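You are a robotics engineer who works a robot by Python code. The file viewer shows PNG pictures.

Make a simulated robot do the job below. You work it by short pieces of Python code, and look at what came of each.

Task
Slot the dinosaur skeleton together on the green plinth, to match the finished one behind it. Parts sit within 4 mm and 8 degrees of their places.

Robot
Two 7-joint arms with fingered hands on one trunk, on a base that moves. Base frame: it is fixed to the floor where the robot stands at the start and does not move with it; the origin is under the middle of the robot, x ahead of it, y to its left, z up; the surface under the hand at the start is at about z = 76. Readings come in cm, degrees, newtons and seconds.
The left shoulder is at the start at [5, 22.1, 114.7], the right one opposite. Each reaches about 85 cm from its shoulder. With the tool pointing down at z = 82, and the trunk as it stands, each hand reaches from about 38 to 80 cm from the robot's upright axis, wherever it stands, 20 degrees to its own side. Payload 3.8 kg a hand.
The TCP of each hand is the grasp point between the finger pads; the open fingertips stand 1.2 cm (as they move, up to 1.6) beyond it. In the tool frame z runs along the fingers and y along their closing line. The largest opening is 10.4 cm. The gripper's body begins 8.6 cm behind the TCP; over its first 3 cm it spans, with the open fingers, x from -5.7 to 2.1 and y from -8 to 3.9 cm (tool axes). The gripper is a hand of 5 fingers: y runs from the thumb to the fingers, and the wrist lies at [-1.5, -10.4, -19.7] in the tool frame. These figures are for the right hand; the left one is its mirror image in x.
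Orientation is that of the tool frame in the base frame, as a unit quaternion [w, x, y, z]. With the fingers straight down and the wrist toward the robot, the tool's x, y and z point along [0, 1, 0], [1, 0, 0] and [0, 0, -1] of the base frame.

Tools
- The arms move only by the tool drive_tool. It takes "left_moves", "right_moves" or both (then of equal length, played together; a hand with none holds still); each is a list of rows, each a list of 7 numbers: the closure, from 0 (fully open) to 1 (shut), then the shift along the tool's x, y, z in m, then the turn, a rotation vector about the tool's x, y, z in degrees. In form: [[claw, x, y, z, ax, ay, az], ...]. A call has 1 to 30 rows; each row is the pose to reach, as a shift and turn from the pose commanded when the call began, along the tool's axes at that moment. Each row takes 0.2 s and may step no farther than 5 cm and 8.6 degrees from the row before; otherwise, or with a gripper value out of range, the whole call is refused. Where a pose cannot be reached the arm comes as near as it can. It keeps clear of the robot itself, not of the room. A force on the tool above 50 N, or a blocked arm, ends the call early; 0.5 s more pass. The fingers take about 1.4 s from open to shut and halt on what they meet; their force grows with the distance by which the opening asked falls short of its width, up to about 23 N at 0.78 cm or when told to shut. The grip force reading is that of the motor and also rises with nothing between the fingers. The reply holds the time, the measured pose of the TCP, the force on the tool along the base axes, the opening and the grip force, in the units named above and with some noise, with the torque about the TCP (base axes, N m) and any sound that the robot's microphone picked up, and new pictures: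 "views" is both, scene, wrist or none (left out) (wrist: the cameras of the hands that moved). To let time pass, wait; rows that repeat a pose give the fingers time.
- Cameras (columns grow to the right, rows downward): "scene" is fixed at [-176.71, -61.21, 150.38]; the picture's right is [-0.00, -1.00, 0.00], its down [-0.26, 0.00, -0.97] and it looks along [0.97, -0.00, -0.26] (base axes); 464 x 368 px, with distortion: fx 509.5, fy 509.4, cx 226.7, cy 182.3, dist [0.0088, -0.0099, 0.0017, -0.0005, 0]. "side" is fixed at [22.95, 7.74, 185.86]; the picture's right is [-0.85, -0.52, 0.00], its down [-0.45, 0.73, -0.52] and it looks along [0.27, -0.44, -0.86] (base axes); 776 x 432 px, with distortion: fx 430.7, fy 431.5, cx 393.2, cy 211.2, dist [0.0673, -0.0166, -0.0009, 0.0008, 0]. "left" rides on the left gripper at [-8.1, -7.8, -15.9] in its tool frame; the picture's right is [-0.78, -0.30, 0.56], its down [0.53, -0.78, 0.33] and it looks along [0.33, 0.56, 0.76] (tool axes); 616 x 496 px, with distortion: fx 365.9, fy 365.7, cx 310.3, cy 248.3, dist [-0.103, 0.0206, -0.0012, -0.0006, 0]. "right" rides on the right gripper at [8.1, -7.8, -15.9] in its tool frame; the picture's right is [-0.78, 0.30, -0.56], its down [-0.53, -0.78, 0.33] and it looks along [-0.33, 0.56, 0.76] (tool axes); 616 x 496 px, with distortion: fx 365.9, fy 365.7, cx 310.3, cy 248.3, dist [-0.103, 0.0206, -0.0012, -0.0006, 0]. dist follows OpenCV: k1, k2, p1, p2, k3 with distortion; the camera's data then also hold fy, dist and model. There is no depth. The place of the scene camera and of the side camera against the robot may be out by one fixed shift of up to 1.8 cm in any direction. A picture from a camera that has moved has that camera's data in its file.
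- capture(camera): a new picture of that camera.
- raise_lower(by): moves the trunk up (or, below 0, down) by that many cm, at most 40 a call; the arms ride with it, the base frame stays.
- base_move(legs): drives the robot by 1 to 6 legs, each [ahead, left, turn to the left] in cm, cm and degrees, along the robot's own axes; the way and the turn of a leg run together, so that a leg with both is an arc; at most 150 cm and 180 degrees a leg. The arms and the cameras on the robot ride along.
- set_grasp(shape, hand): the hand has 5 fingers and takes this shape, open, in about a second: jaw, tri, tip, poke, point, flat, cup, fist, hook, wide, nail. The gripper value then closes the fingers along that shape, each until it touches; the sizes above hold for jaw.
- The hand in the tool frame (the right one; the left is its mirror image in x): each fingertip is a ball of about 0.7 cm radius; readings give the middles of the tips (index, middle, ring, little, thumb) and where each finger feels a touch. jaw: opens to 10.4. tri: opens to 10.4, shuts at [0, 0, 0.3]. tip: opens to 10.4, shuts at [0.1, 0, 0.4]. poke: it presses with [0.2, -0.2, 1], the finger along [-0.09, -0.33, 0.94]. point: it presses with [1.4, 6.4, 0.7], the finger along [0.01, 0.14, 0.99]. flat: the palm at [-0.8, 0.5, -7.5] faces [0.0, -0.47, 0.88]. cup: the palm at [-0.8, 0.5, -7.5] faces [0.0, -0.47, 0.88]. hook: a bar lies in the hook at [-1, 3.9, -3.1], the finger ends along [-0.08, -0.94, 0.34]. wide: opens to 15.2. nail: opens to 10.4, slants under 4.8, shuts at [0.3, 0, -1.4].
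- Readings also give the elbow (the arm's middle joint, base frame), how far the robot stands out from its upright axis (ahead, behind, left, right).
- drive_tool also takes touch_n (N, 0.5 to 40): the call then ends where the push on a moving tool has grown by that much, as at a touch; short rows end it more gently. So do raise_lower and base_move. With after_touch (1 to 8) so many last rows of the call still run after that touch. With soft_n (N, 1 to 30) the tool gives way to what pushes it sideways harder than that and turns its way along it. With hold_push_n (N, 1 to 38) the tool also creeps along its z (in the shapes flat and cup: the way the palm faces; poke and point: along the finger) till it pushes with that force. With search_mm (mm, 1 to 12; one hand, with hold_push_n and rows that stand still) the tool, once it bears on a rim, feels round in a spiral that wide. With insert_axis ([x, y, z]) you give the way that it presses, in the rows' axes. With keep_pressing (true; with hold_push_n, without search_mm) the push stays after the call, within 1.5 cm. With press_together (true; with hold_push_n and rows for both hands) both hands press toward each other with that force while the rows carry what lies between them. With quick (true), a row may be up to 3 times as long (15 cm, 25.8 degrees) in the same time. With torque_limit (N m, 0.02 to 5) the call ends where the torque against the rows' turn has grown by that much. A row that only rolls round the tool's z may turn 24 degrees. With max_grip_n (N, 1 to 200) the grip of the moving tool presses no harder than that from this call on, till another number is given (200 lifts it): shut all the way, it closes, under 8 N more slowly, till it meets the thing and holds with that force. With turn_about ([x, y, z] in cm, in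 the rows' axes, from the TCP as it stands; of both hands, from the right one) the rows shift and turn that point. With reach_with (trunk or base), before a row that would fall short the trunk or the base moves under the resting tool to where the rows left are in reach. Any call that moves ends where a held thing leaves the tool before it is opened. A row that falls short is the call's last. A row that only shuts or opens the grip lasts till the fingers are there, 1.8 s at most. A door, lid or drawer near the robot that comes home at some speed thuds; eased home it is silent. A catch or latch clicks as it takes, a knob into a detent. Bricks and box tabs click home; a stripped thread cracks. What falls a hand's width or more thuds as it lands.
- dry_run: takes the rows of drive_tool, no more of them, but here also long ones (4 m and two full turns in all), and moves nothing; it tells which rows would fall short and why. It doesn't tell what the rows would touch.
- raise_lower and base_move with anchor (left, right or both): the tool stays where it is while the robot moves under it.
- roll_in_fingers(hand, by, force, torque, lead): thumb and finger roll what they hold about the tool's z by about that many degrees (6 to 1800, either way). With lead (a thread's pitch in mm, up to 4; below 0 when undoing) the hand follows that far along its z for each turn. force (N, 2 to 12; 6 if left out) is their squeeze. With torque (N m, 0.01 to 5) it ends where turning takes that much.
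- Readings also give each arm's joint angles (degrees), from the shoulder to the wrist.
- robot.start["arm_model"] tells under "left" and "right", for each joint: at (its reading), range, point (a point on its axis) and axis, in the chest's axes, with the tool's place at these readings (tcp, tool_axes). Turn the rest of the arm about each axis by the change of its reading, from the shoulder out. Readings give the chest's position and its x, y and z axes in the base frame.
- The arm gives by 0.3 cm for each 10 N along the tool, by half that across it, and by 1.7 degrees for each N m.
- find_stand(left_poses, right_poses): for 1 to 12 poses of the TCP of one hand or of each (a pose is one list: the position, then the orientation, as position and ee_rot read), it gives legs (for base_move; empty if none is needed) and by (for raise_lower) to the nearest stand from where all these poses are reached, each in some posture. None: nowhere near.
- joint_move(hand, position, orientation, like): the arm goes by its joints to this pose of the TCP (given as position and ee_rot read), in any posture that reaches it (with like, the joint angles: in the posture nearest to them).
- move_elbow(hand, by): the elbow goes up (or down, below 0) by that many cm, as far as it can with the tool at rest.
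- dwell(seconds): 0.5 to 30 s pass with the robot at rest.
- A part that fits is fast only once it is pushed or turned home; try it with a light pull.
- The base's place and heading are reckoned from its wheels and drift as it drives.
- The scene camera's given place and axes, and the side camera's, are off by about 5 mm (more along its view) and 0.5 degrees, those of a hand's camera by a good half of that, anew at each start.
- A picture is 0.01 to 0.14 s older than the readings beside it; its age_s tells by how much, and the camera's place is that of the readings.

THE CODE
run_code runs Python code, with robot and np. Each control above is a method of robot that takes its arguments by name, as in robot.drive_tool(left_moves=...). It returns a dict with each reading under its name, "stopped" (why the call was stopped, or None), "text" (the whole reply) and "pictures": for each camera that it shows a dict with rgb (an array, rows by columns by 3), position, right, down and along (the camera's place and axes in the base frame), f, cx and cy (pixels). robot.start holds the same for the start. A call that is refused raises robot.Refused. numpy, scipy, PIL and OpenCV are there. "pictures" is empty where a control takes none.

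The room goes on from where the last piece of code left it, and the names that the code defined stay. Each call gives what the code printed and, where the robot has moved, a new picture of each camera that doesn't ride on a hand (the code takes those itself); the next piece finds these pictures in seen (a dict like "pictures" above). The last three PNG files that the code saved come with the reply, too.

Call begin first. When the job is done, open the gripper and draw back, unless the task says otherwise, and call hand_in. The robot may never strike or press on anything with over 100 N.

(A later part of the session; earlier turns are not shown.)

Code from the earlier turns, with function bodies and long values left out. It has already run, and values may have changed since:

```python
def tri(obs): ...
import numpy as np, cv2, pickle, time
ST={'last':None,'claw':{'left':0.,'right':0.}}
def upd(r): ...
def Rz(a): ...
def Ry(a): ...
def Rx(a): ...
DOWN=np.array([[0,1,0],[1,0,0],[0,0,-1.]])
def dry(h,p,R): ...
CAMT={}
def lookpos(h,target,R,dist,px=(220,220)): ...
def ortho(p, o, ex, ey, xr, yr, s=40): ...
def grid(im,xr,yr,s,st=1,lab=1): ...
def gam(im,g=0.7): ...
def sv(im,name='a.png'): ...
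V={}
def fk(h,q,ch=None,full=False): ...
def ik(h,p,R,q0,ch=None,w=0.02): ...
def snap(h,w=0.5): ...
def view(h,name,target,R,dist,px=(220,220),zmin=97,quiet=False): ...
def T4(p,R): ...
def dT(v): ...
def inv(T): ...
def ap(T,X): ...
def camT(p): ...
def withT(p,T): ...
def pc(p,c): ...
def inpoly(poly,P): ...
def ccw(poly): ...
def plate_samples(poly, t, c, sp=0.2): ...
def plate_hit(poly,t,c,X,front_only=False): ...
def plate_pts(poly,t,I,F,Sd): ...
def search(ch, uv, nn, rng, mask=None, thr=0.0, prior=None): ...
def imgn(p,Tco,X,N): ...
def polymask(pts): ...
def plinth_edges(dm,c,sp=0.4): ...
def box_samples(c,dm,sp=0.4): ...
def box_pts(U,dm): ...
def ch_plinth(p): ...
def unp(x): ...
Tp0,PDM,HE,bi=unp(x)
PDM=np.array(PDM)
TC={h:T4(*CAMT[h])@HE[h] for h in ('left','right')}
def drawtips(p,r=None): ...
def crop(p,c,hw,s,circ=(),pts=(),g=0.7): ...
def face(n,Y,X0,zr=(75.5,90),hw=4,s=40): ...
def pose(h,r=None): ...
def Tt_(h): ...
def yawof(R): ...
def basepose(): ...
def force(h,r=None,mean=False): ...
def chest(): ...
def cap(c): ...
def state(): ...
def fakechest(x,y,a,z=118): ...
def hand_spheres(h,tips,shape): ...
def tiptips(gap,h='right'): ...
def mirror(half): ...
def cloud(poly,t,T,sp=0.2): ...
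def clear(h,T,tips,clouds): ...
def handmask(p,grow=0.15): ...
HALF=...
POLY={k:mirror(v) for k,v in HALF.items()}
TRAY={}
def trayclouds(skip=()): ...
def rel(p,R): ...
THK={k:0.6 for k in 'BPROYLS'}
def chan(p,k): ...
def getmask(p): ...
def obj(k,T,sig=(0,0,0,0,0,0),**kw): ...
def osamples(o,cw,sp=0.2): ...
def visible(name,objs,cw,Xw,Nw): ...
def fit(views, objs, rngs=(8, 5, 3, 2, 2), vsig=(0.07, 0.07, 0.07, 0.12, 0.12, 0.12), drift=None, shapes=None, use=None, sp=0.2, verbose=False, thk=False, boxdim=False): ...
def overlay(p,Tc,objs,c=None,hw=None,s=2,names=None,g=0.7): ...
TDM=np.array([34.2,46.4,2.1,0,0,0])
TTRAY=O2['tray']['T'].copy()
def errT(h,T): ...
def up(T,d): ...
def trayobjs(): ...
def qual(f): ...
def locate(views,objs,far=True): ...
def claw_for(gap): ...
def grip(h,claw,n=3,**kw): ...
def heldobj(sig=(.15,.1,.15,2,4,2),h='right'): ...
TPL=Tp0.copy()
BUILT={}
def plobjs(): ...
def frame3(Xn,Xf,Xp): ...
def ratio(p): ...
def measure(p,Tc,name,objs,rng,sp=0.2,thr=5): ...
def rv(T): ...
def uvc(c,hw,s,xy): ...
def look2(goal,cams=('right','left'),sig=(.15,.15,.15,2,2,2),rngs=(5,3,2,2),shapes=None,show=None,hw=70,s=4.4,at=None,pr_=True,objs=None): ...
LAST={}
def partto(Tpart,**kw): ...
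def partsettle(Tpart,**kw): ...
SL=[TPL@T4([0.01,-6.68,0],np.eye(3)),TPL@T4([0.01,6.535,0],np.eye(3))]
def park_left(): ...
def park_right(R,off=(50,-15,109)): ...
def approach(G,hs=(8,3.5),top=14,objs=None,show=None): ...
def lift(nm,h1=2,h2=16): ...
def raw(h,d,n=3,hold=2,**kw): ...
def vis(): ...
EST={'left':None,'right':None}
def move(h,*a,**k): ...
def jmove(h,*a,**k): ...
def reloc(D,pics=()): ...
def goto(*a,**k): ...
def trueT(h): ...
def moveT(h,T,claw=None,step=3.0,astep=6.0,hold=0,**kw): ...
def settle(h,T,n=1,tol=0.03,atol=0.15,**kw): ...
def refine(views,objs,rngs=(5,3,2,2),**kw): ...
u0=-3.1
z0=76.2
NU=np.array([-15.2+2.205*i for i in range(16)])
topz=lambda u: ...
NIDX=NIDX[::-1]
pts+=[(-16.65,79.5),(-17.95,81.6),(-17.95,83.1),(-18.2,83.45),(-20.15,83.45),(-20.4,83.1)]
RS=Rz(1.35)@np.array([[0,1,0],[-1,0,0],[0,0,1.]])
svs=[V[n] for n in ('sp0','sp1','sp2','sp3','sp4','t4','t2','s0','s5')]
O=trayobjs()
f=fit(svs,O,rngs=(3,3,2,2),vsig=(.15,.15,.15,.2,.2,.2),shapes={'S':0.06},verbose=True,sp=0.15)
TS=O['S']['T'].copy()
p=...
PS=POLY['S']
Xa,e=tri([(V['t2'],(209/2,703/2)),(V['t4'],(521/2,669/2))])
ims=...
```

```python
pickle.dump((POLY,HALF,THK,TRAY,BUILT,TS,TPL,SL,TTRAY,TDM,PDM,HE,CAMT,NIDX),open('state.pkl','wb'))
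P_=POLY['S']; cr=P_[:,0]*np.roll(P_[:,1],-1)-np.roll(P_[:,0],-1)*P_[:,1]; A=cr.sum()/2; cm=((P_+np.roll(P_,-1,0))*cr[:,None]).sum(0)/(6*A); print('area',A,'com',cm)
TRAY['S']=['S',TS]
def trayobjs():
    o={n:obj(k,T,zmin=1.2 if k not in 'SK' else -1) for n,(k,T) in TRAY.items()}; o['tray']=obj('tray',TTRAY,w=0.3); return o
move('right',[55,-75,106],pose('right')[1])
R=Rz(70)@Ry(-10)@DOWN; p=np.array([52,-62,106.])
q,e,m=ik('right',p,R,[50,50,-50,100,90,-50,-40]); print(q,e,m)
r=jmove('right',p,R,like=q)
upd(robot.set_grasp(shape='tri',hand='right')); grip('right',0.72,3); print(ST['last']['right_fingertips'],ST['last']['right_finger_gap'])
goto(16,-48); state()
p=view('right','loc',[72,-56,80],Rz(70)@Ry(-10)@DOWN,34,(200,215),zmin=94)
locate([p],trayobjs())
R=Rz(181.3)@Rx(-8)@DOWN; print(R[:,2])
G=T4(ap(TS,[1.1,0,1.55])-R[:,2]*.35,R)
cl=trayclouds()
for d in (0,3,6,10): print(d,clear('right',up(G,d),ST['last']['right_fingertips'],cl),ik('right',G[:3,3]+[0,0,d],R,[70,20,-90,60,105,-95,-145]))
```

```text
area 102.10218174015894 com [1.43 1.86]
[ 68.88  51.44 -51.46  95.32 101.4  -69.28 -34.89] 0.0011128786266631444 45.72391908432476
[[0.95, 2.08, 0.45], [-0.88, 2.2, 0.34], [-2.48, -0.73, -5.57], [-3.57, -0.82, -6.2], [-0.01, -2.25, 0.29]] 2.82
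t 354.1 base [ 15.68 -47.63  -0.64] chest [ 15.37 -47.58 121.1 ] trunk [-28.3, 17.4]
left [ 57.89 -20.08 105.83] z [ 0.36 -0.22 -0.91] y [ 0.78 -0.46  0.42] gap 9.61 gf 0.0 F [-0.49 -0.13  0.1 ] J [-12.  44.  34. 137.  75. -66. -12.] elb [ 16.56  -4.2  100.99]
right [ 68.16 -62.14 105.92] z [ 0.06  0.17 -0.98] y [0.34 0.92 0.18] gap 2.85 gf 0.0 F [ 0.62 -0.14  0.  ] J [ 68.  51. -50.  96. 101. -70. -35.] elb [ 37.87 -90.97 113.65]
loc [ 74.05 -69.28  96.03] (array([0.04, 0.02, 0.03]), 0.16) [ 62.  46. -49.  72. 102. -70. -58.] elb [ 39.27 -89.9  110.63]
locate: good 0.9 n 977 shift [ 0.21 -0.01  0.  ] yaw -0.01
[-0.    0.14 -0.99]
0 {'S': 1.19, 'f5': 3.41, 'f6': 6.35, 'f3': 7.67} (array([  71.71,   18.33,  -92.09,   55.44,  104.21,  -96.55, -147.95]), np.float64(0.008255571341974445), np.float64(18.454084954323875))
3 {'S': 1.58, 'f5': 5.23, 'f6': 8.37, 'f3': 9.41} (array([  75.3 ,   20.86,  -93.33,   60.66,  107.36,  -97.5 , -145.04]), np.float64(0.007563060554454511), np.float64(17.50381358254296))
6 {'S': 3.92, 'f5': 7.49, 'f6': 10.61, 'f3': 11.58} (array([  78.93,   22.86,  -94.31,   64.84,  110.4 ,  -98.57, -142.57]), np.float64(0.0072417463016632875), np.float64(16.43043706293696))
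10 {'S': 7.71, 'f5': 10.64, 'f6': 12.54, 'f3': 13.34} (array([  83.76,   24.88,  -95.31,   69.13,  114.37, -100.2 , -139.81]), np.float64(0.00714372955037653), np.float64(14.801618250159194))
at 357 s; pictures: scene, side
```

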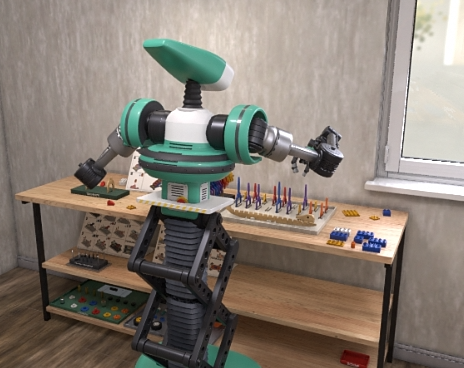

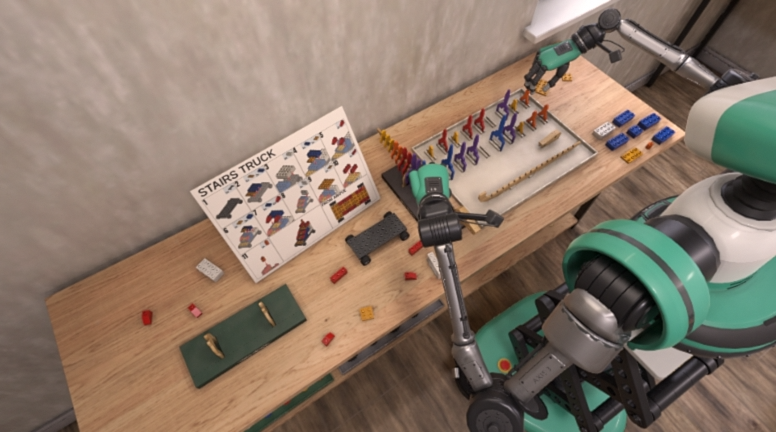

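```python
G=T4(ap(TS,[1.3,0,1.55])-R[:,2]*.35,R)
moveT('right',T4([61,-59,96],Rz(100)@DOWN))
print(dry('right',G[:3,3]+[0,0,12],R))
grip('right',0.78,2)
approach(G,hs=(7,3),top=12,show='a.png'); state()
```

```text
every row is in reach
right fingertips at the last pose, as now bent (base frame): [[27.4, -79.5, 89.5], [28.1, -77.9, 89.8], [31.1, -78.4, 95.8], [31.6, -77.5, 96.7], [31.8, -80.5, 89.7]]
 hover 7 (455, 0.67) [ 0.09  0.07 -0.16 -0.16  0.5   0.07] (array([ 0.06, -0.08, -0.09]), array([-0.25,  0.51, -0.02]))
 hover 3 (367, 0.76) [ 0.09  0.05 -0.19 -0.16  0.56 -0.06] (array([-0.05, -0.05, -0.02]), array([ 0.03,  0.16, -0.04]))
 at (297, 0.76) (array([ 0.02, -0.02, -0.08]), array([ 0.17,  0.19, -0.08])) (array([ 0.02, -0.02, -0.08]), array([ 0.17,  0.19, -0.08]))
t 371.4 base [ 15.86 -47.63  -0.65] chest [ 15.63 -47.71 121.11] trunk [-28.3, 17.4]
left [ 58.11 -19.99 105.87] z [ 0.36 -0.22 -0.91] y [ 0.78 -0.46  0.42] gap 9.61 gf 0.0 F [-0.49 -0.13 -0.2 ] J [-12.  44.  34. 137.  76. -66. -12.] elb [ 16.46  -4.17 101.08]
right [ 60.65 -58.23  78.32] z [ 0.01  0.14 -0.99] y [-1.   -0.02 -0.01] gap 2.3 gf 0.0 F [-0.36  0.05  0.1 ] J [  69.   19.  -86.   58.   99.  -99. -147.] elb [ 45.19 -77.03 108.78]
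at 371 s; pictures: scene, side, a.png
```

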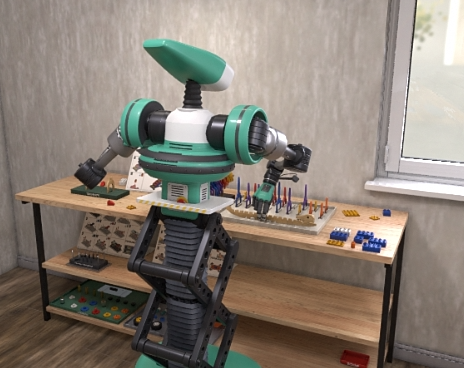

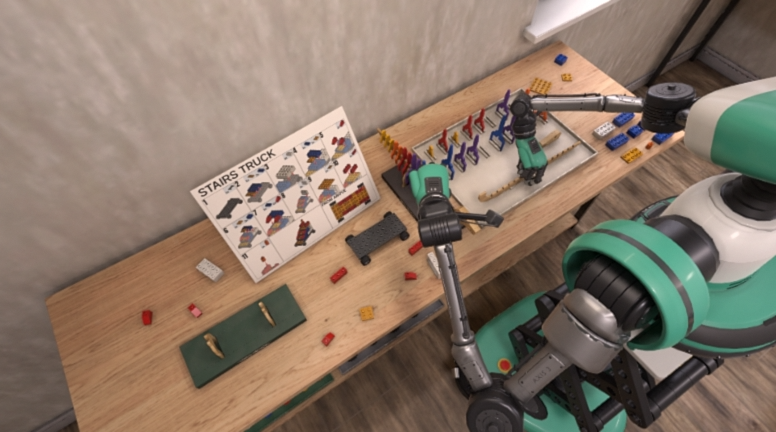

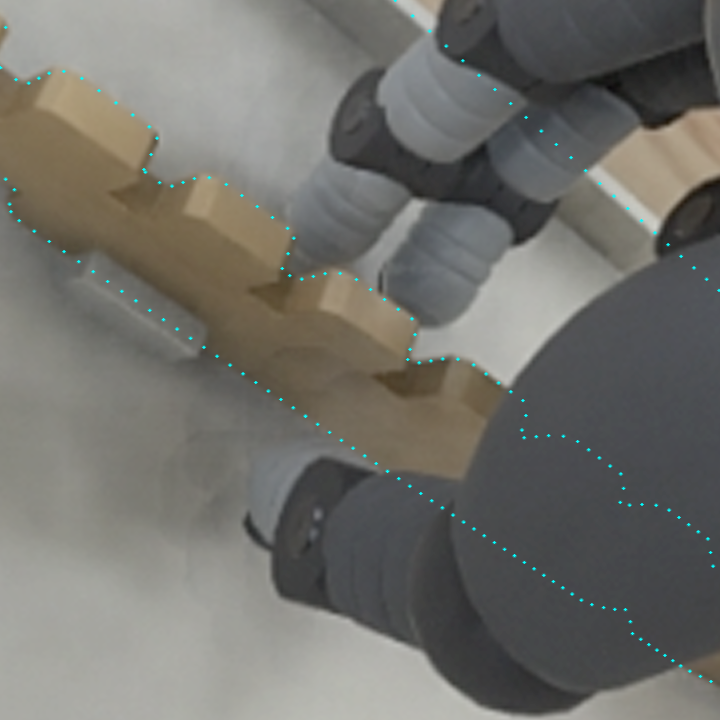

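```python
r=grip('right',1.0,4,max_grip_n=22); print(r['right_fingertips'],r['right_touch'],r['right_finger_force'],force('right',mean=True))
p=snap('right'); O=trayobjs(); O['S']['sig']=np.array([.1,.1,.1,2,.3,.5]); f=refine([p],O); print(qual(f),f['x'])
HELD={'k':'S','rel':inv(trueT('right'))@O['S']['T']}
lift('S',2,4)
D=look2(TS,cams=('right',),sig=(.1,.1,.1,3,2,2),rngs=(10,6,4,3,2),objs=trayobjs)
print(ST['last']['right_fingertips'],ST['last']['right_touch'])
sv(overlay(LAST['vs'][0],LAST['f']['Tc'][0],LAST['O'],s=1.6))
```

```text
[[1.32, 0.44, 0.41], [-0.63, 0.53, 0.34], [-2.48, -0.69, -6.25], [-3.53, -0.65, -6.85], [0.06, -1.17, 0.28]] [[1.28, -0.04, 0.42], [-0.61, 0.01, 0.37], None, None, [0.11, -0.46, 0.4]] 21.2 [-1.35  0.23  0.36]
(282, 0.93) {('v', 0): array([-0.02,  0.06, -0.34, -0.07, -0.05, -0.06]), ('o', 'S'): array([ 0.02,  0.21, -0.03,  1.85,  0.21,  0.64])}
 lift F [-0.44  0.23 -1.2 ] 21.9 0.0
 held-goal [-0.18  0.38  4.14] [ 2.03  6.16 -3.73] sd [0.08 0.05 0.07 0.29 0.24 0.17] q [(260, 0.97)] all (331, 0.94) vc [[0.06, -0.11, -0.2]]
[[0.35, 0.32, 0.49], [-0.69, 0.3, 0.2], [-2.47, -0.44, -6.6], [-3.68, -0.64, -7.14], [-0.02, -1.19, 0.32]] [[-0.06, 0.26, 0.42], [-0.37, 0.3, 0.44], None, None, [-0.15, -0.61, 0.27]]
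at 377 s; pictures: scene, side, a.png
```

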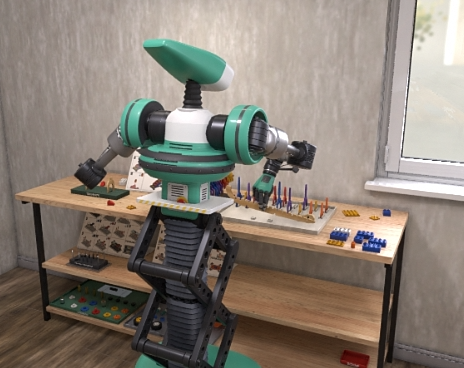

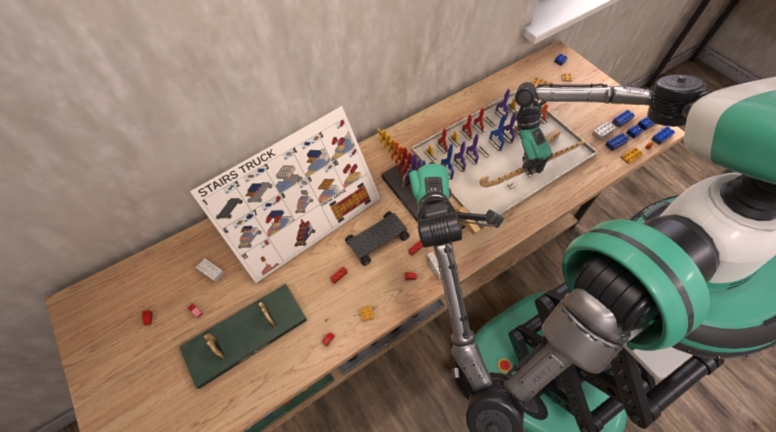

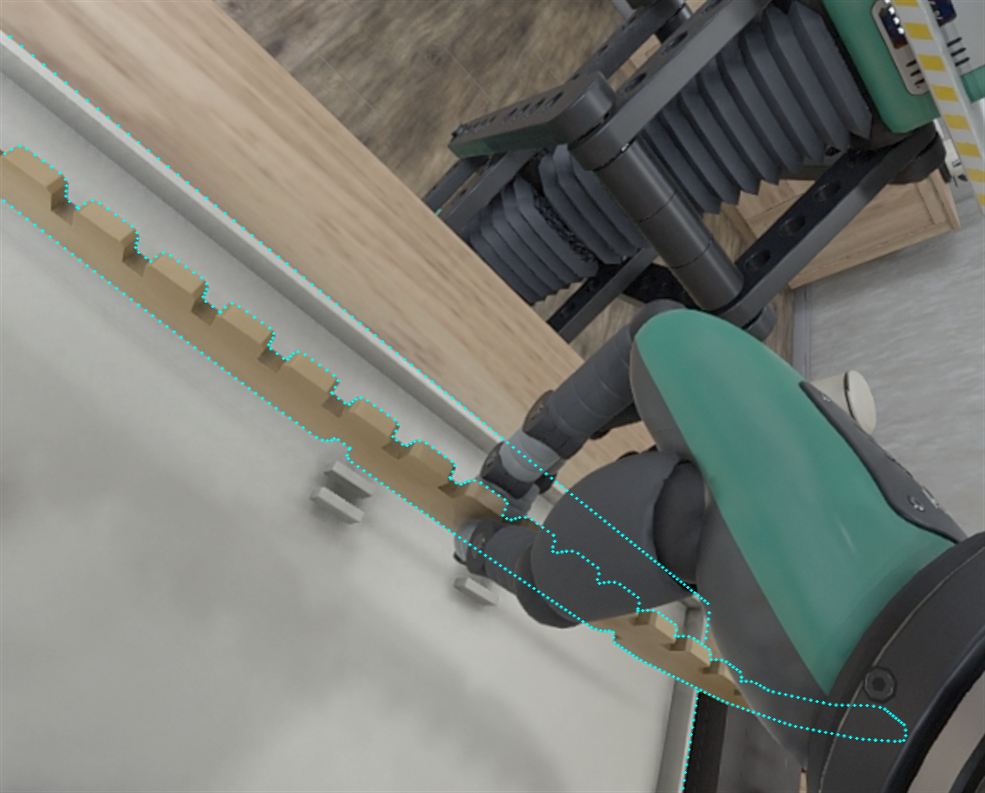

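```python
for i in range(3):
    upd(robot.dwell(seconds=3))
    D=look2(TS,cams=('right',),sig=(.1,.1,.1,3,2,2),rngs=(6,4,3,2),objs=trayobjs); print(ST['last']['right_fingertips'],ST['last']['right_finger_force'])
print(ap(inv(HELD['rel']),[0,-0.4,0.33]))
```

```text
held-goal [-0.18  0.45  4.13] [ 2.92  6.18 -3.61] sd [0.1  0.06 0.09 1.95 1.86 0.78] q [(276, 0.01)] all (347, 0.17) vc [[0.15, 0.01, -0.08]]
[[0.73, -0.1, 0.2], [-0.71, 0.79, 0.53], [-2.47, -0.44, -6.6], [-3.68, -0.64, -7.14], [-1.21, -0.61, -0.1]] 21.9
 held-goal [-0.2   0.41  4.13] [ 1.22  6.87 -3.86] sd [0.1  0.06 0.09 1.11 1.55 0.61] q [(256, 0.07)] all (328, 0.23) vc [[0.16, -0.01, -0.08]]
[[0.87, 0.5, 0.43], [-0.76, 0.29, 0.11], [-2.47, -0.44, -6.6], [-3.68, -0.64, -7.14], [0.21, -0.97, 0.32]] 22.2
 held-goal [-0.26  0.61  4.13] [ 4.    8.45 -2.65] sd [0.09 0.06 0.09 1.31 1.42 0.65] q [(252, 0.06)] all (321, 0.22) vc [[0.1, -0.03, -0.11]]
[[0.86, 0.36, 0.43], [-0.99, 0.5, 0.25], [-2.47, -0.44, -6.6], [-3.68, -0.64, -7.14], [-0.35, -0.95, 0.31]] 22.3
[ 1.3  -0.06  1.8 ]
at 388 s; pictures: scene, side
```

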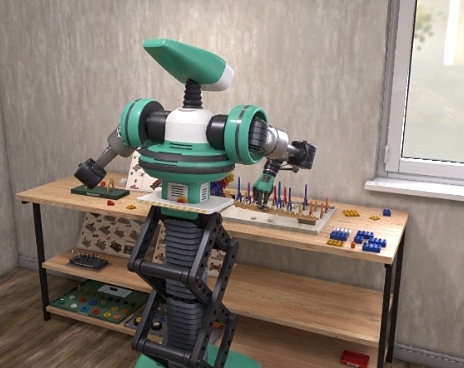

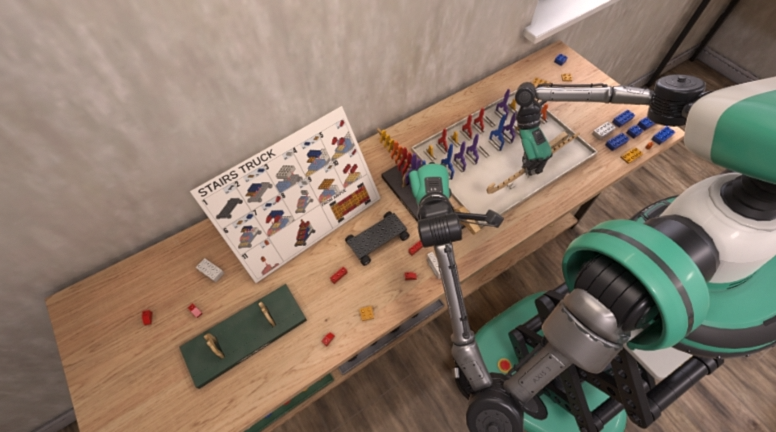

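```python
for i in range(4):
    r=grip('right',1.0,3,max_grip_n=9); print(r['right_fingertips'],r.get('right_touch'),r['right_finger_force'],r['right_finger_gap'])
a=snap('right'); b=snap('right',1.0); print(ST['last']['right_fingertips'])
sv(np.hstack([gam(a['rgb']),gam(b['rgb'])]))
```

```text
[[1.03, 0.38, 0.55], [-0.75, 0.32, 0.21], [-2.47, -0.44, -6.6], [-3.68, -0.64, -7.14], [-0.1, -1.22, 0.29]] [[0.97, -0.23, 0.38], [-0.66, -0.13, 0.19], None, None, [-0.17, -0.72, 0.34]] 9.4 0.0
[[0.99, 0.52, 0.45], [-0.97, 0.44, 0.21], [-2.47, -0.44, -6.6], [-3.68, -0.64, -7.14], [-0.15, -1.16, 0.29]] [[1.05, 0.03, 0.33], [-0.99, -0.17, 0.21], None, None, [-0.26, -0.75, 0.26]] 8.7 0.05
[[0.91, 0.52, 0.4], [-0.92, 0.41, 0.26], [-2.47, -0.44, -6.6], [-3.68, -0.64, -7.14], [-0.15, -1.16, 0.29]] [[0.97, -0.05, 0.36], [-0.91, -0.1, 0.17], None, None, [-0.21, -0.72, 0.3]] 9.0 0.06
[[0.91, 0.52, 0.4], [-0.92, 0.41, 0.26], [-2.47, -0.44, -6.6], [-3.68, -0.64, -7.14], [-0.15, -1.16, 0.29]] [[0.84, 0.0, 0.4], [-0.86, -0.09, 0.18], None, None, [-0.19, -0.73, 0.33]] 9.6 0.06
[[0.91, 0.52, 0.4], [-0.92, 0.41, 0.26], [-2.47, -0.44, -6.6], [-3.68, -0.64, -7.14], [-0.17, -1.26, 0.29]]
at 393 s; pictures: scene, side, a.png
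```

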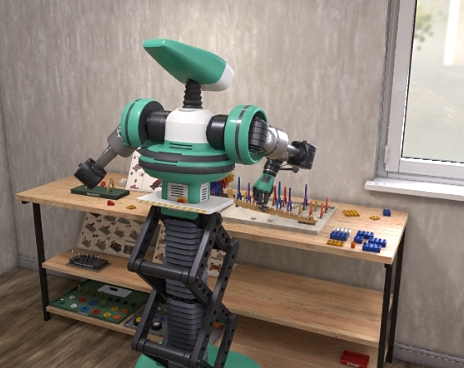

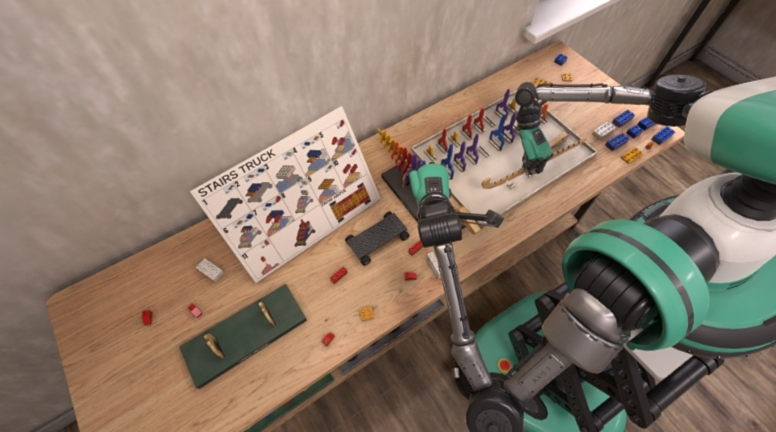

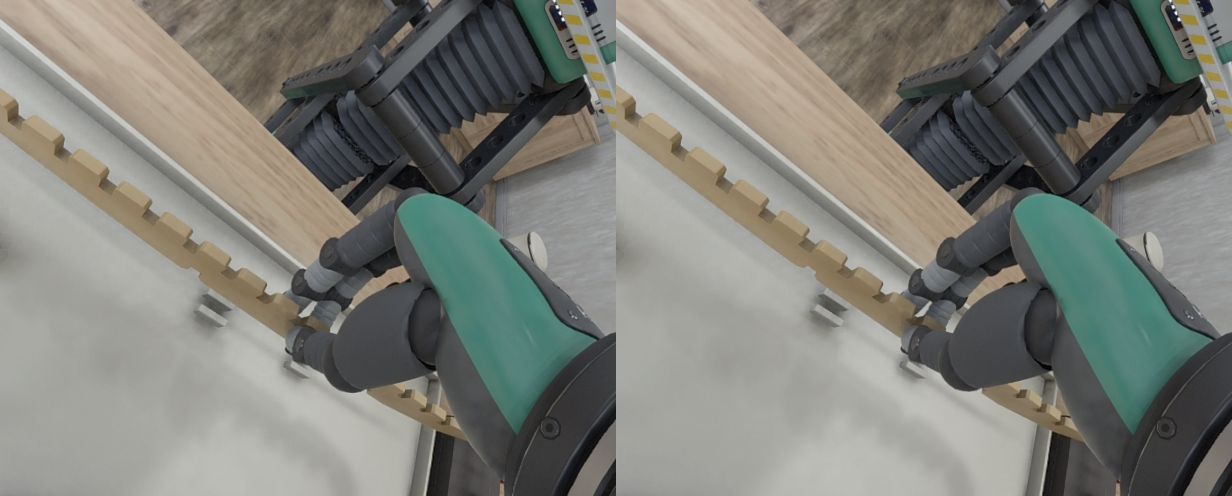

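```python
def refit_held(p_list,objs,starts,sig=(.25,.2,.25,4,4,4)):
    best=None; rel0=HELD['rel'].copy()
    for s in starts:
        O=objs(); pv=ap(inv(rel0),[0,0,.35]); Tw=trueT('right')@rel0@T4(pv,np.eye(3))@dT([0,0,0]+list(s))@T4(-pv,np.eye(3))
        O['held']=obj(HELD['k'],Tw,sig,piv=pv); O['held'].update(HELD.get('kw',{}))
        f=fit(p_list,O,rngs=(14,10,7,4,3,2),vsig=(.2,.2,.15,.25,.25,.25),sp=0.3)
        qq=[f['q'][(i,'held')] for i in range(len(p_list)) if (i,'held') in f['q']]; g=sum(a*b for a,b in qq)/max(1,sum(a for a,b in qq))
        if best is None or g>best[0]: best=(g,inv(f['Tc'][0]@inv(TC['right']))@O['held']['T'])
        if g>0.85: break
    HELD['rel']=best[1]; print(' refit',best[0]); return best[0]
refit_held([b],trayobjs,[(0,0,0),(0,-4,3),(0,-4,6),(0,0,6),(0,-8,3)])
for i in range(3):
    D=look2(TS,cams=('right',),sig=(.1,.1,.1,3,2,2),rngs=(8,6,4,3,2),objs=trayobjs); print(ST['last']['right_fingertips'],ST['last']['right_finger_force'],ap(inv(HELD['rel']),[0,-0.4,0.33]))
    upd(robot.dwell(seconds=3))
```

```text
refit 0.95
 held-goal [0.65 0.42 3.7 ] [ 2.5   4.26 -2.97] sd [0.08 0.05 0.07 0.29 0.22 0.16] q [(272, 0.97)] all (342, 0.94) vc [[0.14, -0.02, -0.1]]
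[[0.91, 0.52, 0.4], [-0.92, 0.41, 0.26], [-2.47, -0.44, -6.6], [-3.68, -0.64, -7.14], [-0.17, -1.26, 0.29]] 9.0 [0.47 0.1  2.06]
 held-goal [0.67 0.45 3.73] [ 3.01  4.28 -4.72] sd [0.08 0.06 0.07 0.29 0.21 0.16] q [(279, 0.96)] all (349, 0.93) vc [[0.16, 0.01, -0.09]]
[[0.91, 0.52, 0.4], [-0.92, 0.41, 0.26], [-2.47, -0.44, -6.6], [-3.68, -0.64, -7.14], [-0.17, -1.26, 0.29]] 9.3 [0.43 0.12 2.04]
 held-goal [0.66 0.46 3.74] [ 3.28  4.35 -4.25] sd [0.08 0.06 0.07 0.29 0.21 0.16] q [(277, 0.98)] all (347, 0.94) vc [[0.15, -0.01, -0.09]]
[[0.91, 0.52, 0.4], [-0.92, 0.41, 0.26], [-2.47, -0.44, -6.6], [-3.68, -0.64, -7.14], [-0.17, -1.26, 0.29]] 9.2 [0.44 0.11 2.03]
at 403 s; pictures: scene, side
```

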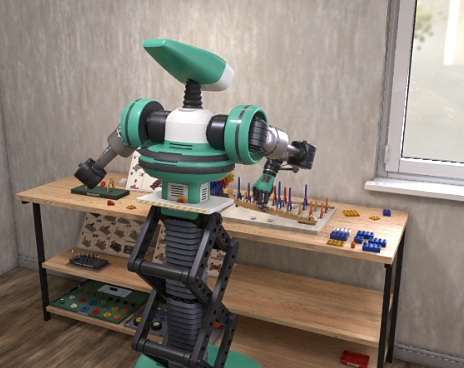

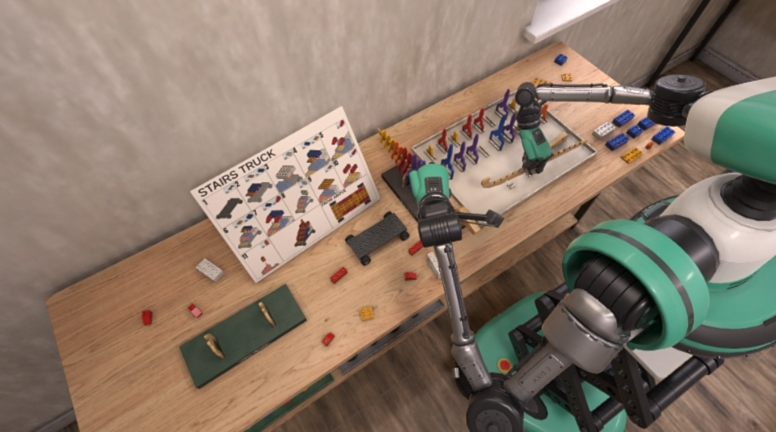

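```python
for F in (9,7):
    grip('right',1.0,3,max_grip_n=F); out=[]
    for i in range(7):
        upd(robot.dwell(seconds=0.5+0.13*i))
        D=look2(TS,cams=('right',),sig=(.1,.1,.1,3,2,2),rngs=(8,6,4,3,2),objs=trayobjs,pr_=False); out.append(np.r_[rv(D),ap(inv(HELD['rel']),[0,-0.4,0.33])])
    print(F,np.array(out),ST['last']['right_fingertips'],ST['last']['right_finger_force'])
print(ap(inv(HELD['rel']),[t for t in ST['last']['right_touch'] if t is not None]))
```

```text
9 [[ 3.14  4.33 -4.22  0.44  0.12  2.03]
 [ 3.26  4.35 -4.24  0.44  0.11  2.03]
 [ 3.24  4.33 -4.22  0.44  0.12  2.03]
 [ 4.54  4.39 -0.92  0.45  0.16  2.02]
 [ 4.22  3.6  -1.49  0.42  0.15  2.05]
 [ 4.1   3.79 -3.04  0.44  0.14  2.05]
 [ 4.1   3.94 -3.64  0.45  0.14  2.04]] [[0.91, 0.52, 0.4], [-0.85, 0.46, 0.33], [-2.47, -0.44, -6.6], [-3.68, -0.64, -7.14], [-0.12, -1.17, 0.25]] 9.1
7 [[ 5.23  5.36 -1.86  0.44  0.14  2.05]
 [ 5.19  5.34 -1.83  0.44  0.14  2.06]
 [ 5.2   5.34 -1.84  0.44  0.14  2.06]
 [ 6.66  4.83 -1.02  0.43  0.15  2.06]
 [ 6.69  4.77 -1.    0.43  0.15  2.07]
 [ 6.61  4.77 -1.    0.43  0.15  2.06]
 [ 5.22  4.22 -2.68  0.4   0.12  2.07]] [[0.9, 0.46, 0.51], [-0.87, 0.41, 0.25], [-2.47, -0.44, -6.6], [-3.68, -0.64, -7.14], [0.0, -1.23, 0.26]] 7.3
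[[ 1.26 -0.21  1.95]
 [-0.37 -0.19  2.26]
 [ 0.29  0.28  1.99]]
at 424 s; pictures: scene, side
```

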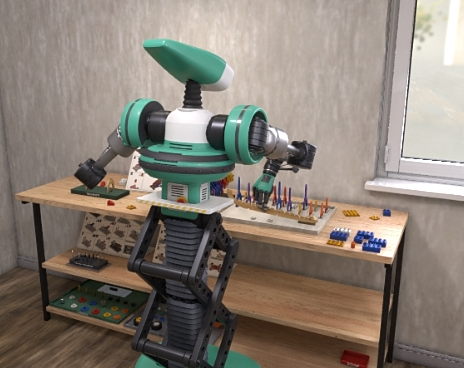

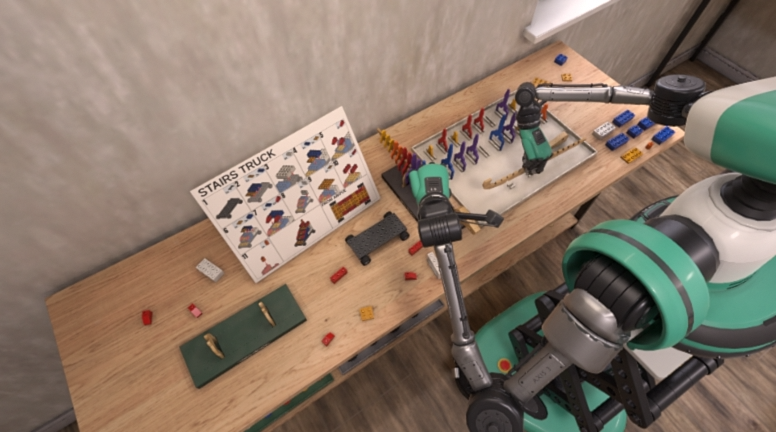

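```python
grip('right',1.0,1,max_grip_n=8)
T=trueT('right'); moveT('right',up(T,5),step=1.2)
r=upd(robot.raise_lower(by=14)); EST['right']=None
goto(11,-48); state()
T=trueT('right'); z=max(T[2,3],101.5); q=ST['last']['right_joint angles']; way=[]
for yaw,X in ((150,59),(120,63),(90,64),(60,63),(30,61),(0,59)):
    R=Rz(yaw+1.3)@Rx(-8)@DOWN@np.eye(3); R=Rz(yaw-180)@T[:3,:3]
    p=np.array([X,-58,z]); q,e,m=ik('right',p,R,q); way.append(T4(p,R)); print(yaw,np.round(q),round(e,2),round(m),fk('right',q,None,True)[2][3],ap(way[-1]@HELD['rel'],[[24.5,0,1.4],[-17,0,6]]).round(0).tolist())
```

```text
t 429.8 base [ 11.62 -47.86  -0.55] chest [  8.31 -48.01 135.26] trunk [-42.2, 3.4]
left [ 53.   -20.55 119.88] z [ 0.36 -0.22 -0.91] y [ 0.78 -0.46  0.42] gap 9.61 gf 0.1 F [ 0.09  0.04 -0.5 ] J [-11.  45.  28. 133.  73. -65. -12.] elb [ 11.72  -4.59 115.29]
right [ 55.59 -58.59 101.5 ] z [ 0.02  0.14 -0.99] y [-1.   -0.02 -0.02] gap 0.01 gf 8.3 F [-0.22  0.23 -0.1 ] J [  62.   18.  -64.   61.   86. -115. -142.] elb [ 38.09 -76.86 122.44]
150 [  72.   24.  -82.   58.  111.  -93. -122.] 0.01 22 [ 38.7  -79.35 126.99] [[47.0, -79.0, 99.0], [68.0, -43.0, 106.0]]
120 [ 66.  26. -69.  59. 103. -82. -99.] 0.0 33 [ 37.36 -80.76 124.79] [[42.0, -70.0, 99.0], [78.0, -50.0, 106.0]]
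90 [ 57.  33. -61.  75.  90. -67. -66.] 0.0 48 [ 34.35 -84.26 122.36] [[40.0, -58.0, 99.0], [81.0, -58.0, 106.0]]
60 [ 52.  40. -61.  92.  67. -56. -22.] 0.0 52 [ 31.63 -87.1  121.4 ] [[42.0, -46.0, 99.0], [78.0, -67.0, 106.0]]
30 [ 53.  42. -69. 104.  40. -62.  28.] 0.0 40 [ 31.28 -87.96 122.01] [[49.0, -37.0, 99.0], [69.0, -73.0, 106.0]]
0 [ 64.  39. -84. 108.  31. -79.  69.] 0.0 36 [ 34.23 -86.31 124.78] [[59.0, -34.0, 99.0], [59.0, -75.0, 106.0]]
at 430 s; pictures: scene, side
```

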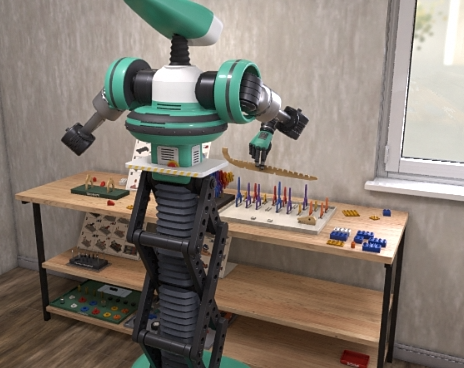

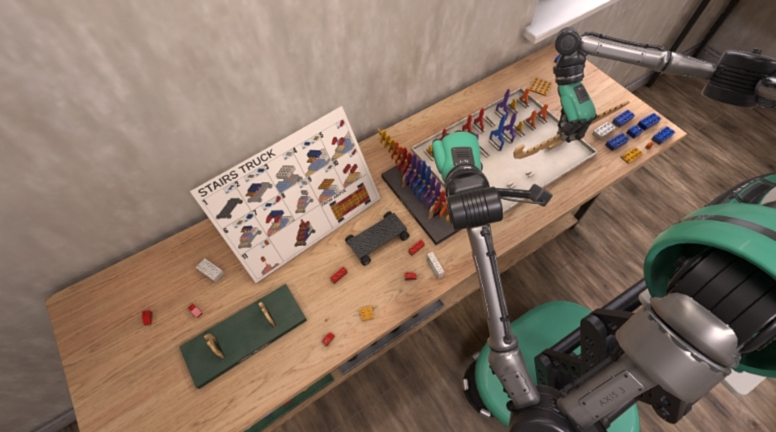

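```python
def path(h,Ts,n,**kw):
    A=trueT(h); rows=[]; prev=A
    for T in Ts:
        dr=cv2.Rodrigues(prev[:3,:3].T@T[:3,:3])[0]
        for i in range(1,n+1):
            M=T4(prev[:3,3]+(T[:3,3]-prev[:3,3])*i/n,prev[:3,:3]@cv2.Rodrigues(dr*i/n)[0]); D=inv(A)@M
            rows.append([ST['claw'][h]]+[float(v) for v in D[:3,3]/100]+[float(v) for v in rv(D)])
        prev=T
    r=upd(robot.drive_tool(**{h+'_moves':rows},**kw)); EST[h]=None; return r
r=path('right',way[:3],7); print(errT('right',way[2]),r['right_joint angles'],r['right_finger_force'],r['right_touch'])
if not r['stopped']:
    r=path('right',way[3:],7); print(errT('right',way[5]),r['right_joint angles'],r['right_finger_force'],r['right_touch'])
p=cap('right'); sv(gam(p['rgb']))
```

```text
(array([ 0.2 , -0.06, -0.13]), array([-0.1 ,  0.34,  0.25])) [54.8, 32.0, -57.2, 74.7, 87.1, -69.2, -66.1] 8.4 [[0.89, -0.02, 0.43], [-0.77, 0.02, 0.23], None, None, [-0.14, -0.56, 0.3]]
(array([-0.06,  0.  , -0.04]), array([ 0.13, -0.22, -0.08])) [40.4, 32.1, -57.6, 108.5, 17.2, -87.3, 52.6] 7.8 [[0.94, 0.05, 0.32], [-0.81, -0.08, 0.21], None, None, [-0.12, -0.55, 0.35]]
at 440 s; pictures: scene, side, a.png
```

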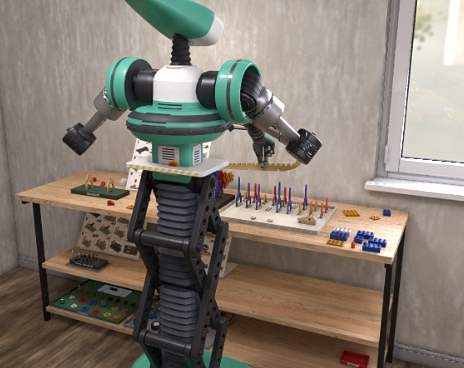

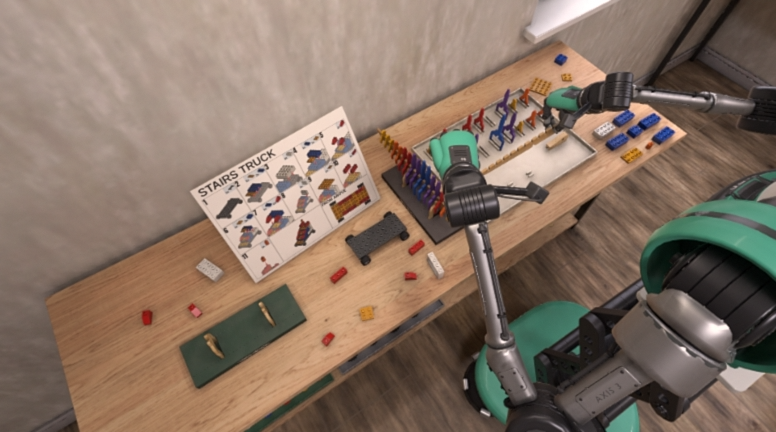

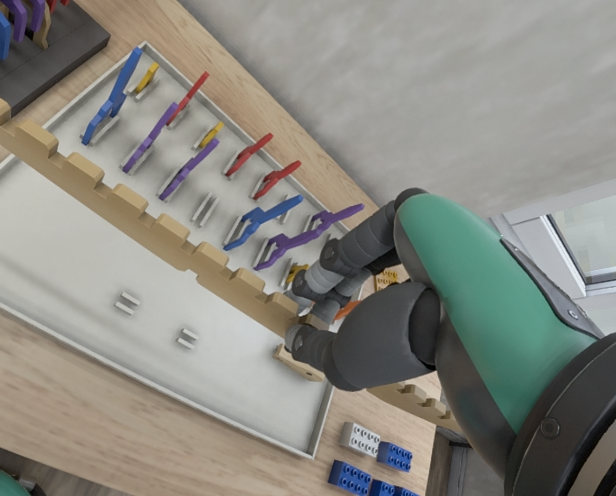

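```python
goto(7,36); r=upd(robot.raise_lower(by=-7)); EST['right']=None; state(); print(r['right_touch'])
def plan_view(h,tg,R,d,px):
    p=lookpos(h,tg,R,d,px); T=T4(p,R); q,e,m=ik(h,p,R,ST['last'][h+'_joint angles']); print('tcp',p,'cam',(T@TC[h])[:3,3],'wrist',ap(T,[1.5,-10.4,-19.7]),np.round(q),round(e,2),round(m)); return T
for yaw,tilt,d in ((-15,38,33),(-25,38,33),(-5,38,33)): TL=plan_view('left',[63,30,84],Rz(yaw)@Ry(-tilt)@DOWN,d,(440,200))
```

```text
t 446.9 base [ 6.56 35.16 -1.05] chest [  4.63  35.56 128.25] trunk [-35.2, 10.4]
left [ 48.81  62.5  112.94] z [ 0.36 -0.22 -0.9 ] y [ 0.77 -0.47  0.43] gap 9.61 gf 0.1 F [ 0.52 -0.86 -0.1 ] J [-11.  45.  30. 134.  74. -66. -12.] elb [  7.61  78.76 108.58]
right [54.17 25.06 94.61] z [-0.01 -0.14 -0.99] y [ 1.    0.02 -0.01] gap 0.01 gf 8.2 F [ 0.31 -0.18 -1.  ] J [ 27.  22. -41. 110.   5. -91.  38.] elb [ 21.93   3.55 104.01]
[[0.89, 0.02, 0.38], [-0.77, 0.01, 0.33], None, None, [-0.1, -0.59, 0.28]]
tcp [50.84 42.15 87.92] cam [33.31 38.38 95.72] wrist [31.59 48.86 97.04] [ -8.  30. -37. 113. -49. -30.  70.] 0.0 31
tcp [53.13 44.08 87.92] cam [35.22 43.4  95.72] wrist [35.34 54.03 97.04] [ -4.  36. -33. 109. -31. -16.  60.] 0.0 35
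tcp [48.91 39.85 87.92] cam [32.31 33.09 95.72] wrist [28.79 43.12 97.04] [ -3.  28. -49. 112. -58. -50.  80.] 0.0 32
at 447 s; pictures: scene, side
```

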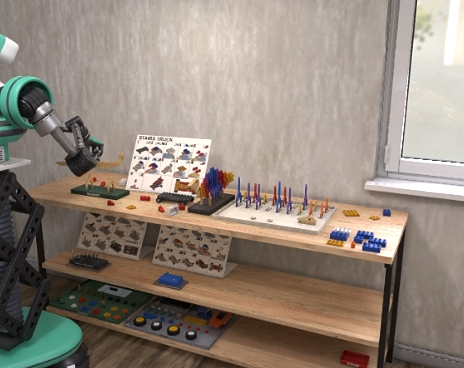

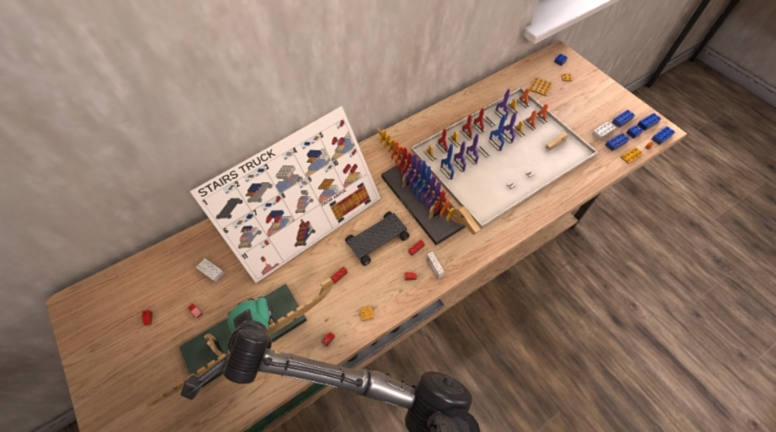

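```python
def hand_cloud(h,T,tips):
    S=hand_spheres(h,tips,None); S=np.vstack([S,[(8.1 if h=='right' else -8.1),-7.8,-17,3.2]]); return ap(T,S[:,:3]),S[:,3]
def hh_clear(TR,TL):
    a,ra=hand_cloud('right',TR,ST['last']['right_fingertips']); b,rb=hand_cloud('left',TL,ST['last']['left_fingertips'])
    return round(float((np.linalg.norm(a[:,None]-b[None],axis=2)-ra[:,None]-rb[None]).min()),1)
p=snap('right')
def plobjs_h():
    o=plobjs(); o['held']=obj(HELD['k'],trueT('right')@HELD['rel'],occ=True); return o
locate([p],plobjs())
refit_held([p],plobjs,[(0,0,0),(0,0,3),(0,0,-3),(0,3,0)])
print('pinch at',ap(inv(HELD['rel']),[0,-0.4,0.33]))
n0=ap(BUILT['L0'][1],[0,0,6.94]); n1=ap(BUILT['L1'][1],[0,0,6.94]); print(n0,n1,np.linalg.norm(n0-n1))
ex=(n1-n0); ex[2]=0; ex/=np.linalg.norm(ex); RG=np.stack([ex,np.cross([0,0,1],ex),[0,0,1]],1)
goalS=T4((n0+n1)/2-[0,0,0.79]-ex*0.01,RG); print(goalS)
partto(up(goalS,7),step=1.5,astep=3)
TL=plan_view('left',[63,30,84],Rz(-18)@Ry(-40)@DOWN,35,(440,200)); print([hh_clear(up(goalS,d)@inv(HELD['rel']),TL) for d in (0,3,7)])
move('left',[42,60,95],TL[:3,:3]); move('left',TL[:3,3],TL[:3,:3]); state()
D=look2(goalS,sig=(.1,.1,.1,3,2,2),rngs=(8,6,4,3,2))
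sv(np.hstack([overlay(p,Tc,LAST['O'],s=1.2) for p,Tc in zip(LAST['vs'],LAST['f']['Tc'])]))
```

```text
locate: good 0.73 n 283 shift [-0.07 -0.03  0.  ] yaw 0.04
 refit 0.93
pinch at [0.42 0.14 2.06]
[62.95 23.52 84.02] [62.62 36.65 83.98] 13.14072028997364
[[-0.02 -1.    0.   62.79]
 [ 1.   -0.02  0.   30.07]
 [ 0.    0.    1.   83.21]
 [ 0.    0.    0.    1.  ]]
tcp [49.57 43.42 88.04] cam [31.63 40.64 95.28] wrist [30.42 51.22 96.44] [-10.  35. -36. 114. -55. -26.  80.] 0.0 30
[4.9, 6.8, 10.1]
t 453.3 base [ 6.47 35.1  -1.01] chest [  4.43  35.39 128.2 ] trunk [-35.2, 10.4]
left [49.64 43.39 88.11] z [ 0.61 -0.2  -0.77] y [ 0.73 -0.24  0.64] gap 9.61 gf 0.1 F [-1.03 -0.39  0.  ] J [-25.  -1.  -9. 114.  34. -14. -40.] elb [ -1.62  56.66 100.62]
right [63.04 30.52 92.57] z [ 0.08 -0.05 -1.  ] y [1.   0.05 0.08] gap 0.01 gf 8.0 F [-0.59 -0.39 -0.4 ] J [ 36.  12. -44.  88.   4. -74.  39.] elb [ 26.04   8.59 105.5 ]
 held-goal [0.1  0.22 6.97] [ 2.14 -0.    0.35] sd [0.02 0.03 0.02 0.4  0.08 0.09] q [(248, 0.62), (374, 0.82)] all (1339, 0.79) vc [[-0.0, 0.11, -0.09], [-0.23, -0.01, -0.15]]
at 454 s; pictures: scene, side, a.png
```

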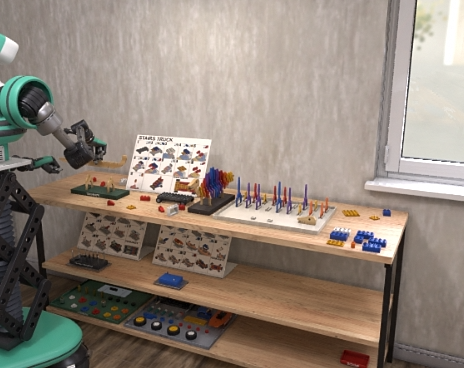

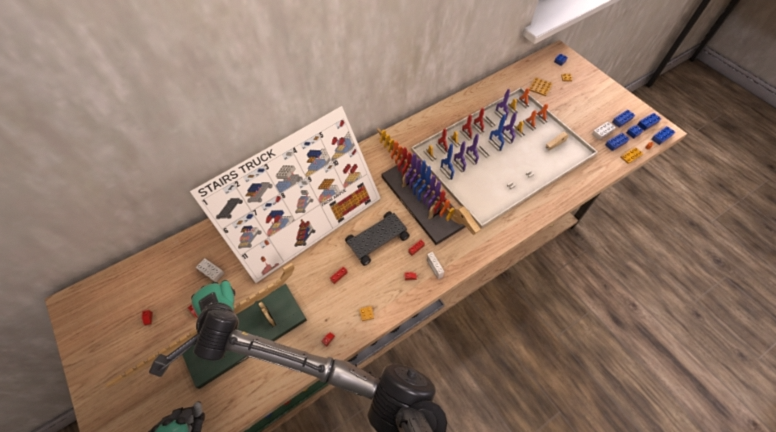

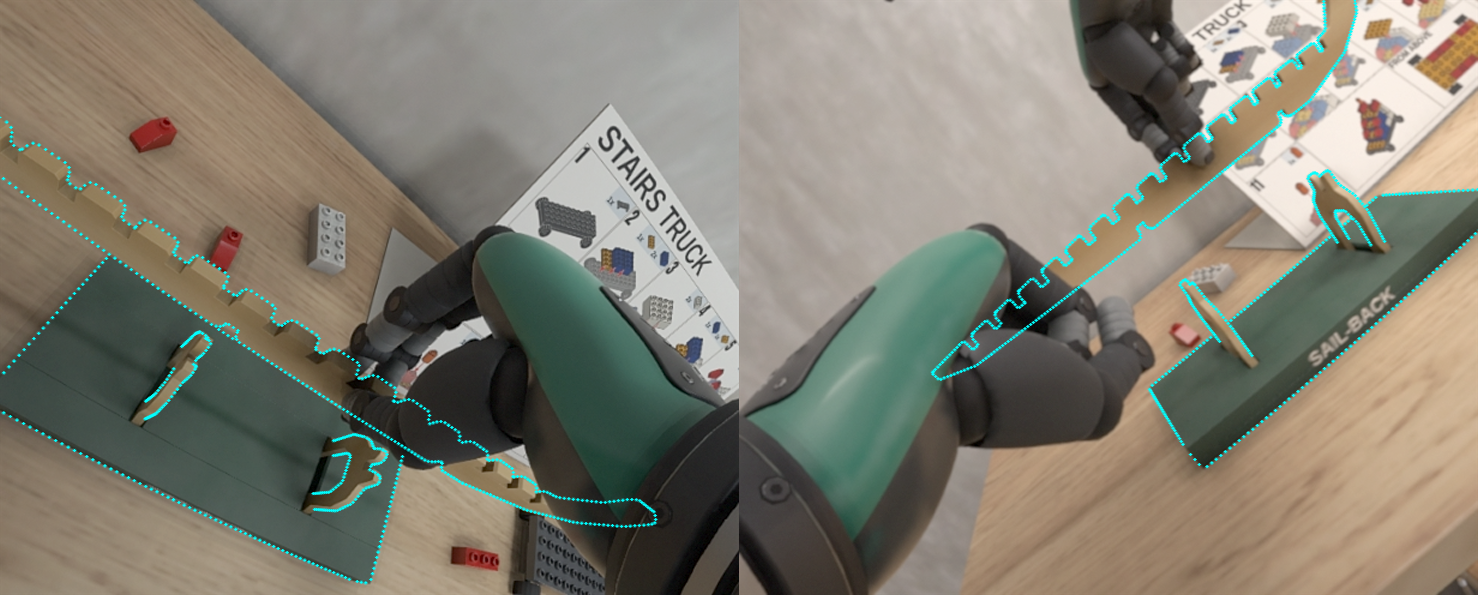

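```python
def plobjs_free(names=('L0','L1'),sig=(.03,.03,.03,1.5,.3,.3)):
    def f():
        o=plobjs()
        for n in names: o[n]['sig']=np.array(sig,float)
        return o
    return f
partto(up(goalS,2.8),step=0.6,astep=1,touch_n=3)
for i in range(2):
    D=look2(goalS,sig=(.1,.1,.1,3,1,2),rngs=(6,4,3,2),objs=plobjs_free())
    print('   legs in spine frame',[ap(inv(LAST['O']['held']['T'])@LAST['O'][n]['T'],[0,0,6.94]) for n in ('L0','L1')])
    partsettle(up(goalS,2.6))
D=look2(goalS,sig=(.1,.1,.1,3,1,2),rngs=(6,4,3,2))
r=partto(up(goalS,1.0),step=0.15,touch_n=3); print(force('right'))
D=look2(goalS,sig=(.1,.1,.1,3,1,2),rngs=(6,4,3,2),show='a.png',at=[0,0,0],hw=110,s=3)
```

```text
held-goal [ 0.1  -0.04  2.71] [-2.58  0.39 -0.06] sd [0.02 0.03 0.02 0.29 0.1  0.08] q [(241, 0.84), (371, 0.64)] all (1257, 0.79) vc [[-0.01, 0.12, -0.03], [-0.24, -0.02, -0.14]]
   legs in spine frame [array([-6.66,  0.07, -1.97]), array([ 6.48,  0.1 , -1.89])]
 held-goal [0.03 0.02 2.62] [ 0.54 -0.24 -0.03] sd [0.02 0.03 0.02 0.31 0.1  0.08] q [(241, 0.78), (372, 0.62)] all (1248, 0.77) vc [[-0.13, 0.06, -0.06], [-0.23, -0.01, -0.16]]
   legs in spine frame [array([-6.61, -0.1 , -1.8 ]), array([ 6.54, -0.08, -1.87])]
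 held-goal [ 0.01 -0.04  2.62] [-0.34 -0.09  0.01] sd [0.01 0.02 0.02 0.29 0.09 0.08] q [(241, 0.83), (372, 0.65)] all (1253, 0.77) vc [[-0.14, 0.11, -0.08], [-0.24, -0.01, -0.15]]
[-0.22  0.45 -0.3 ]
 held-goal [-0.06 -0.02  1.08] [-0.1  -0.07  0.11] sd [0.01 0.02 0.02 0.29 0.09 0.08] q [(236, 0.84), (359, 0.64)] all (1151, 0.78) vc [[-0.13, 0.1, -0.06], [-0.24, 0.01, -0.15]]
at 463 s; pictures: scene, side, a.png
```

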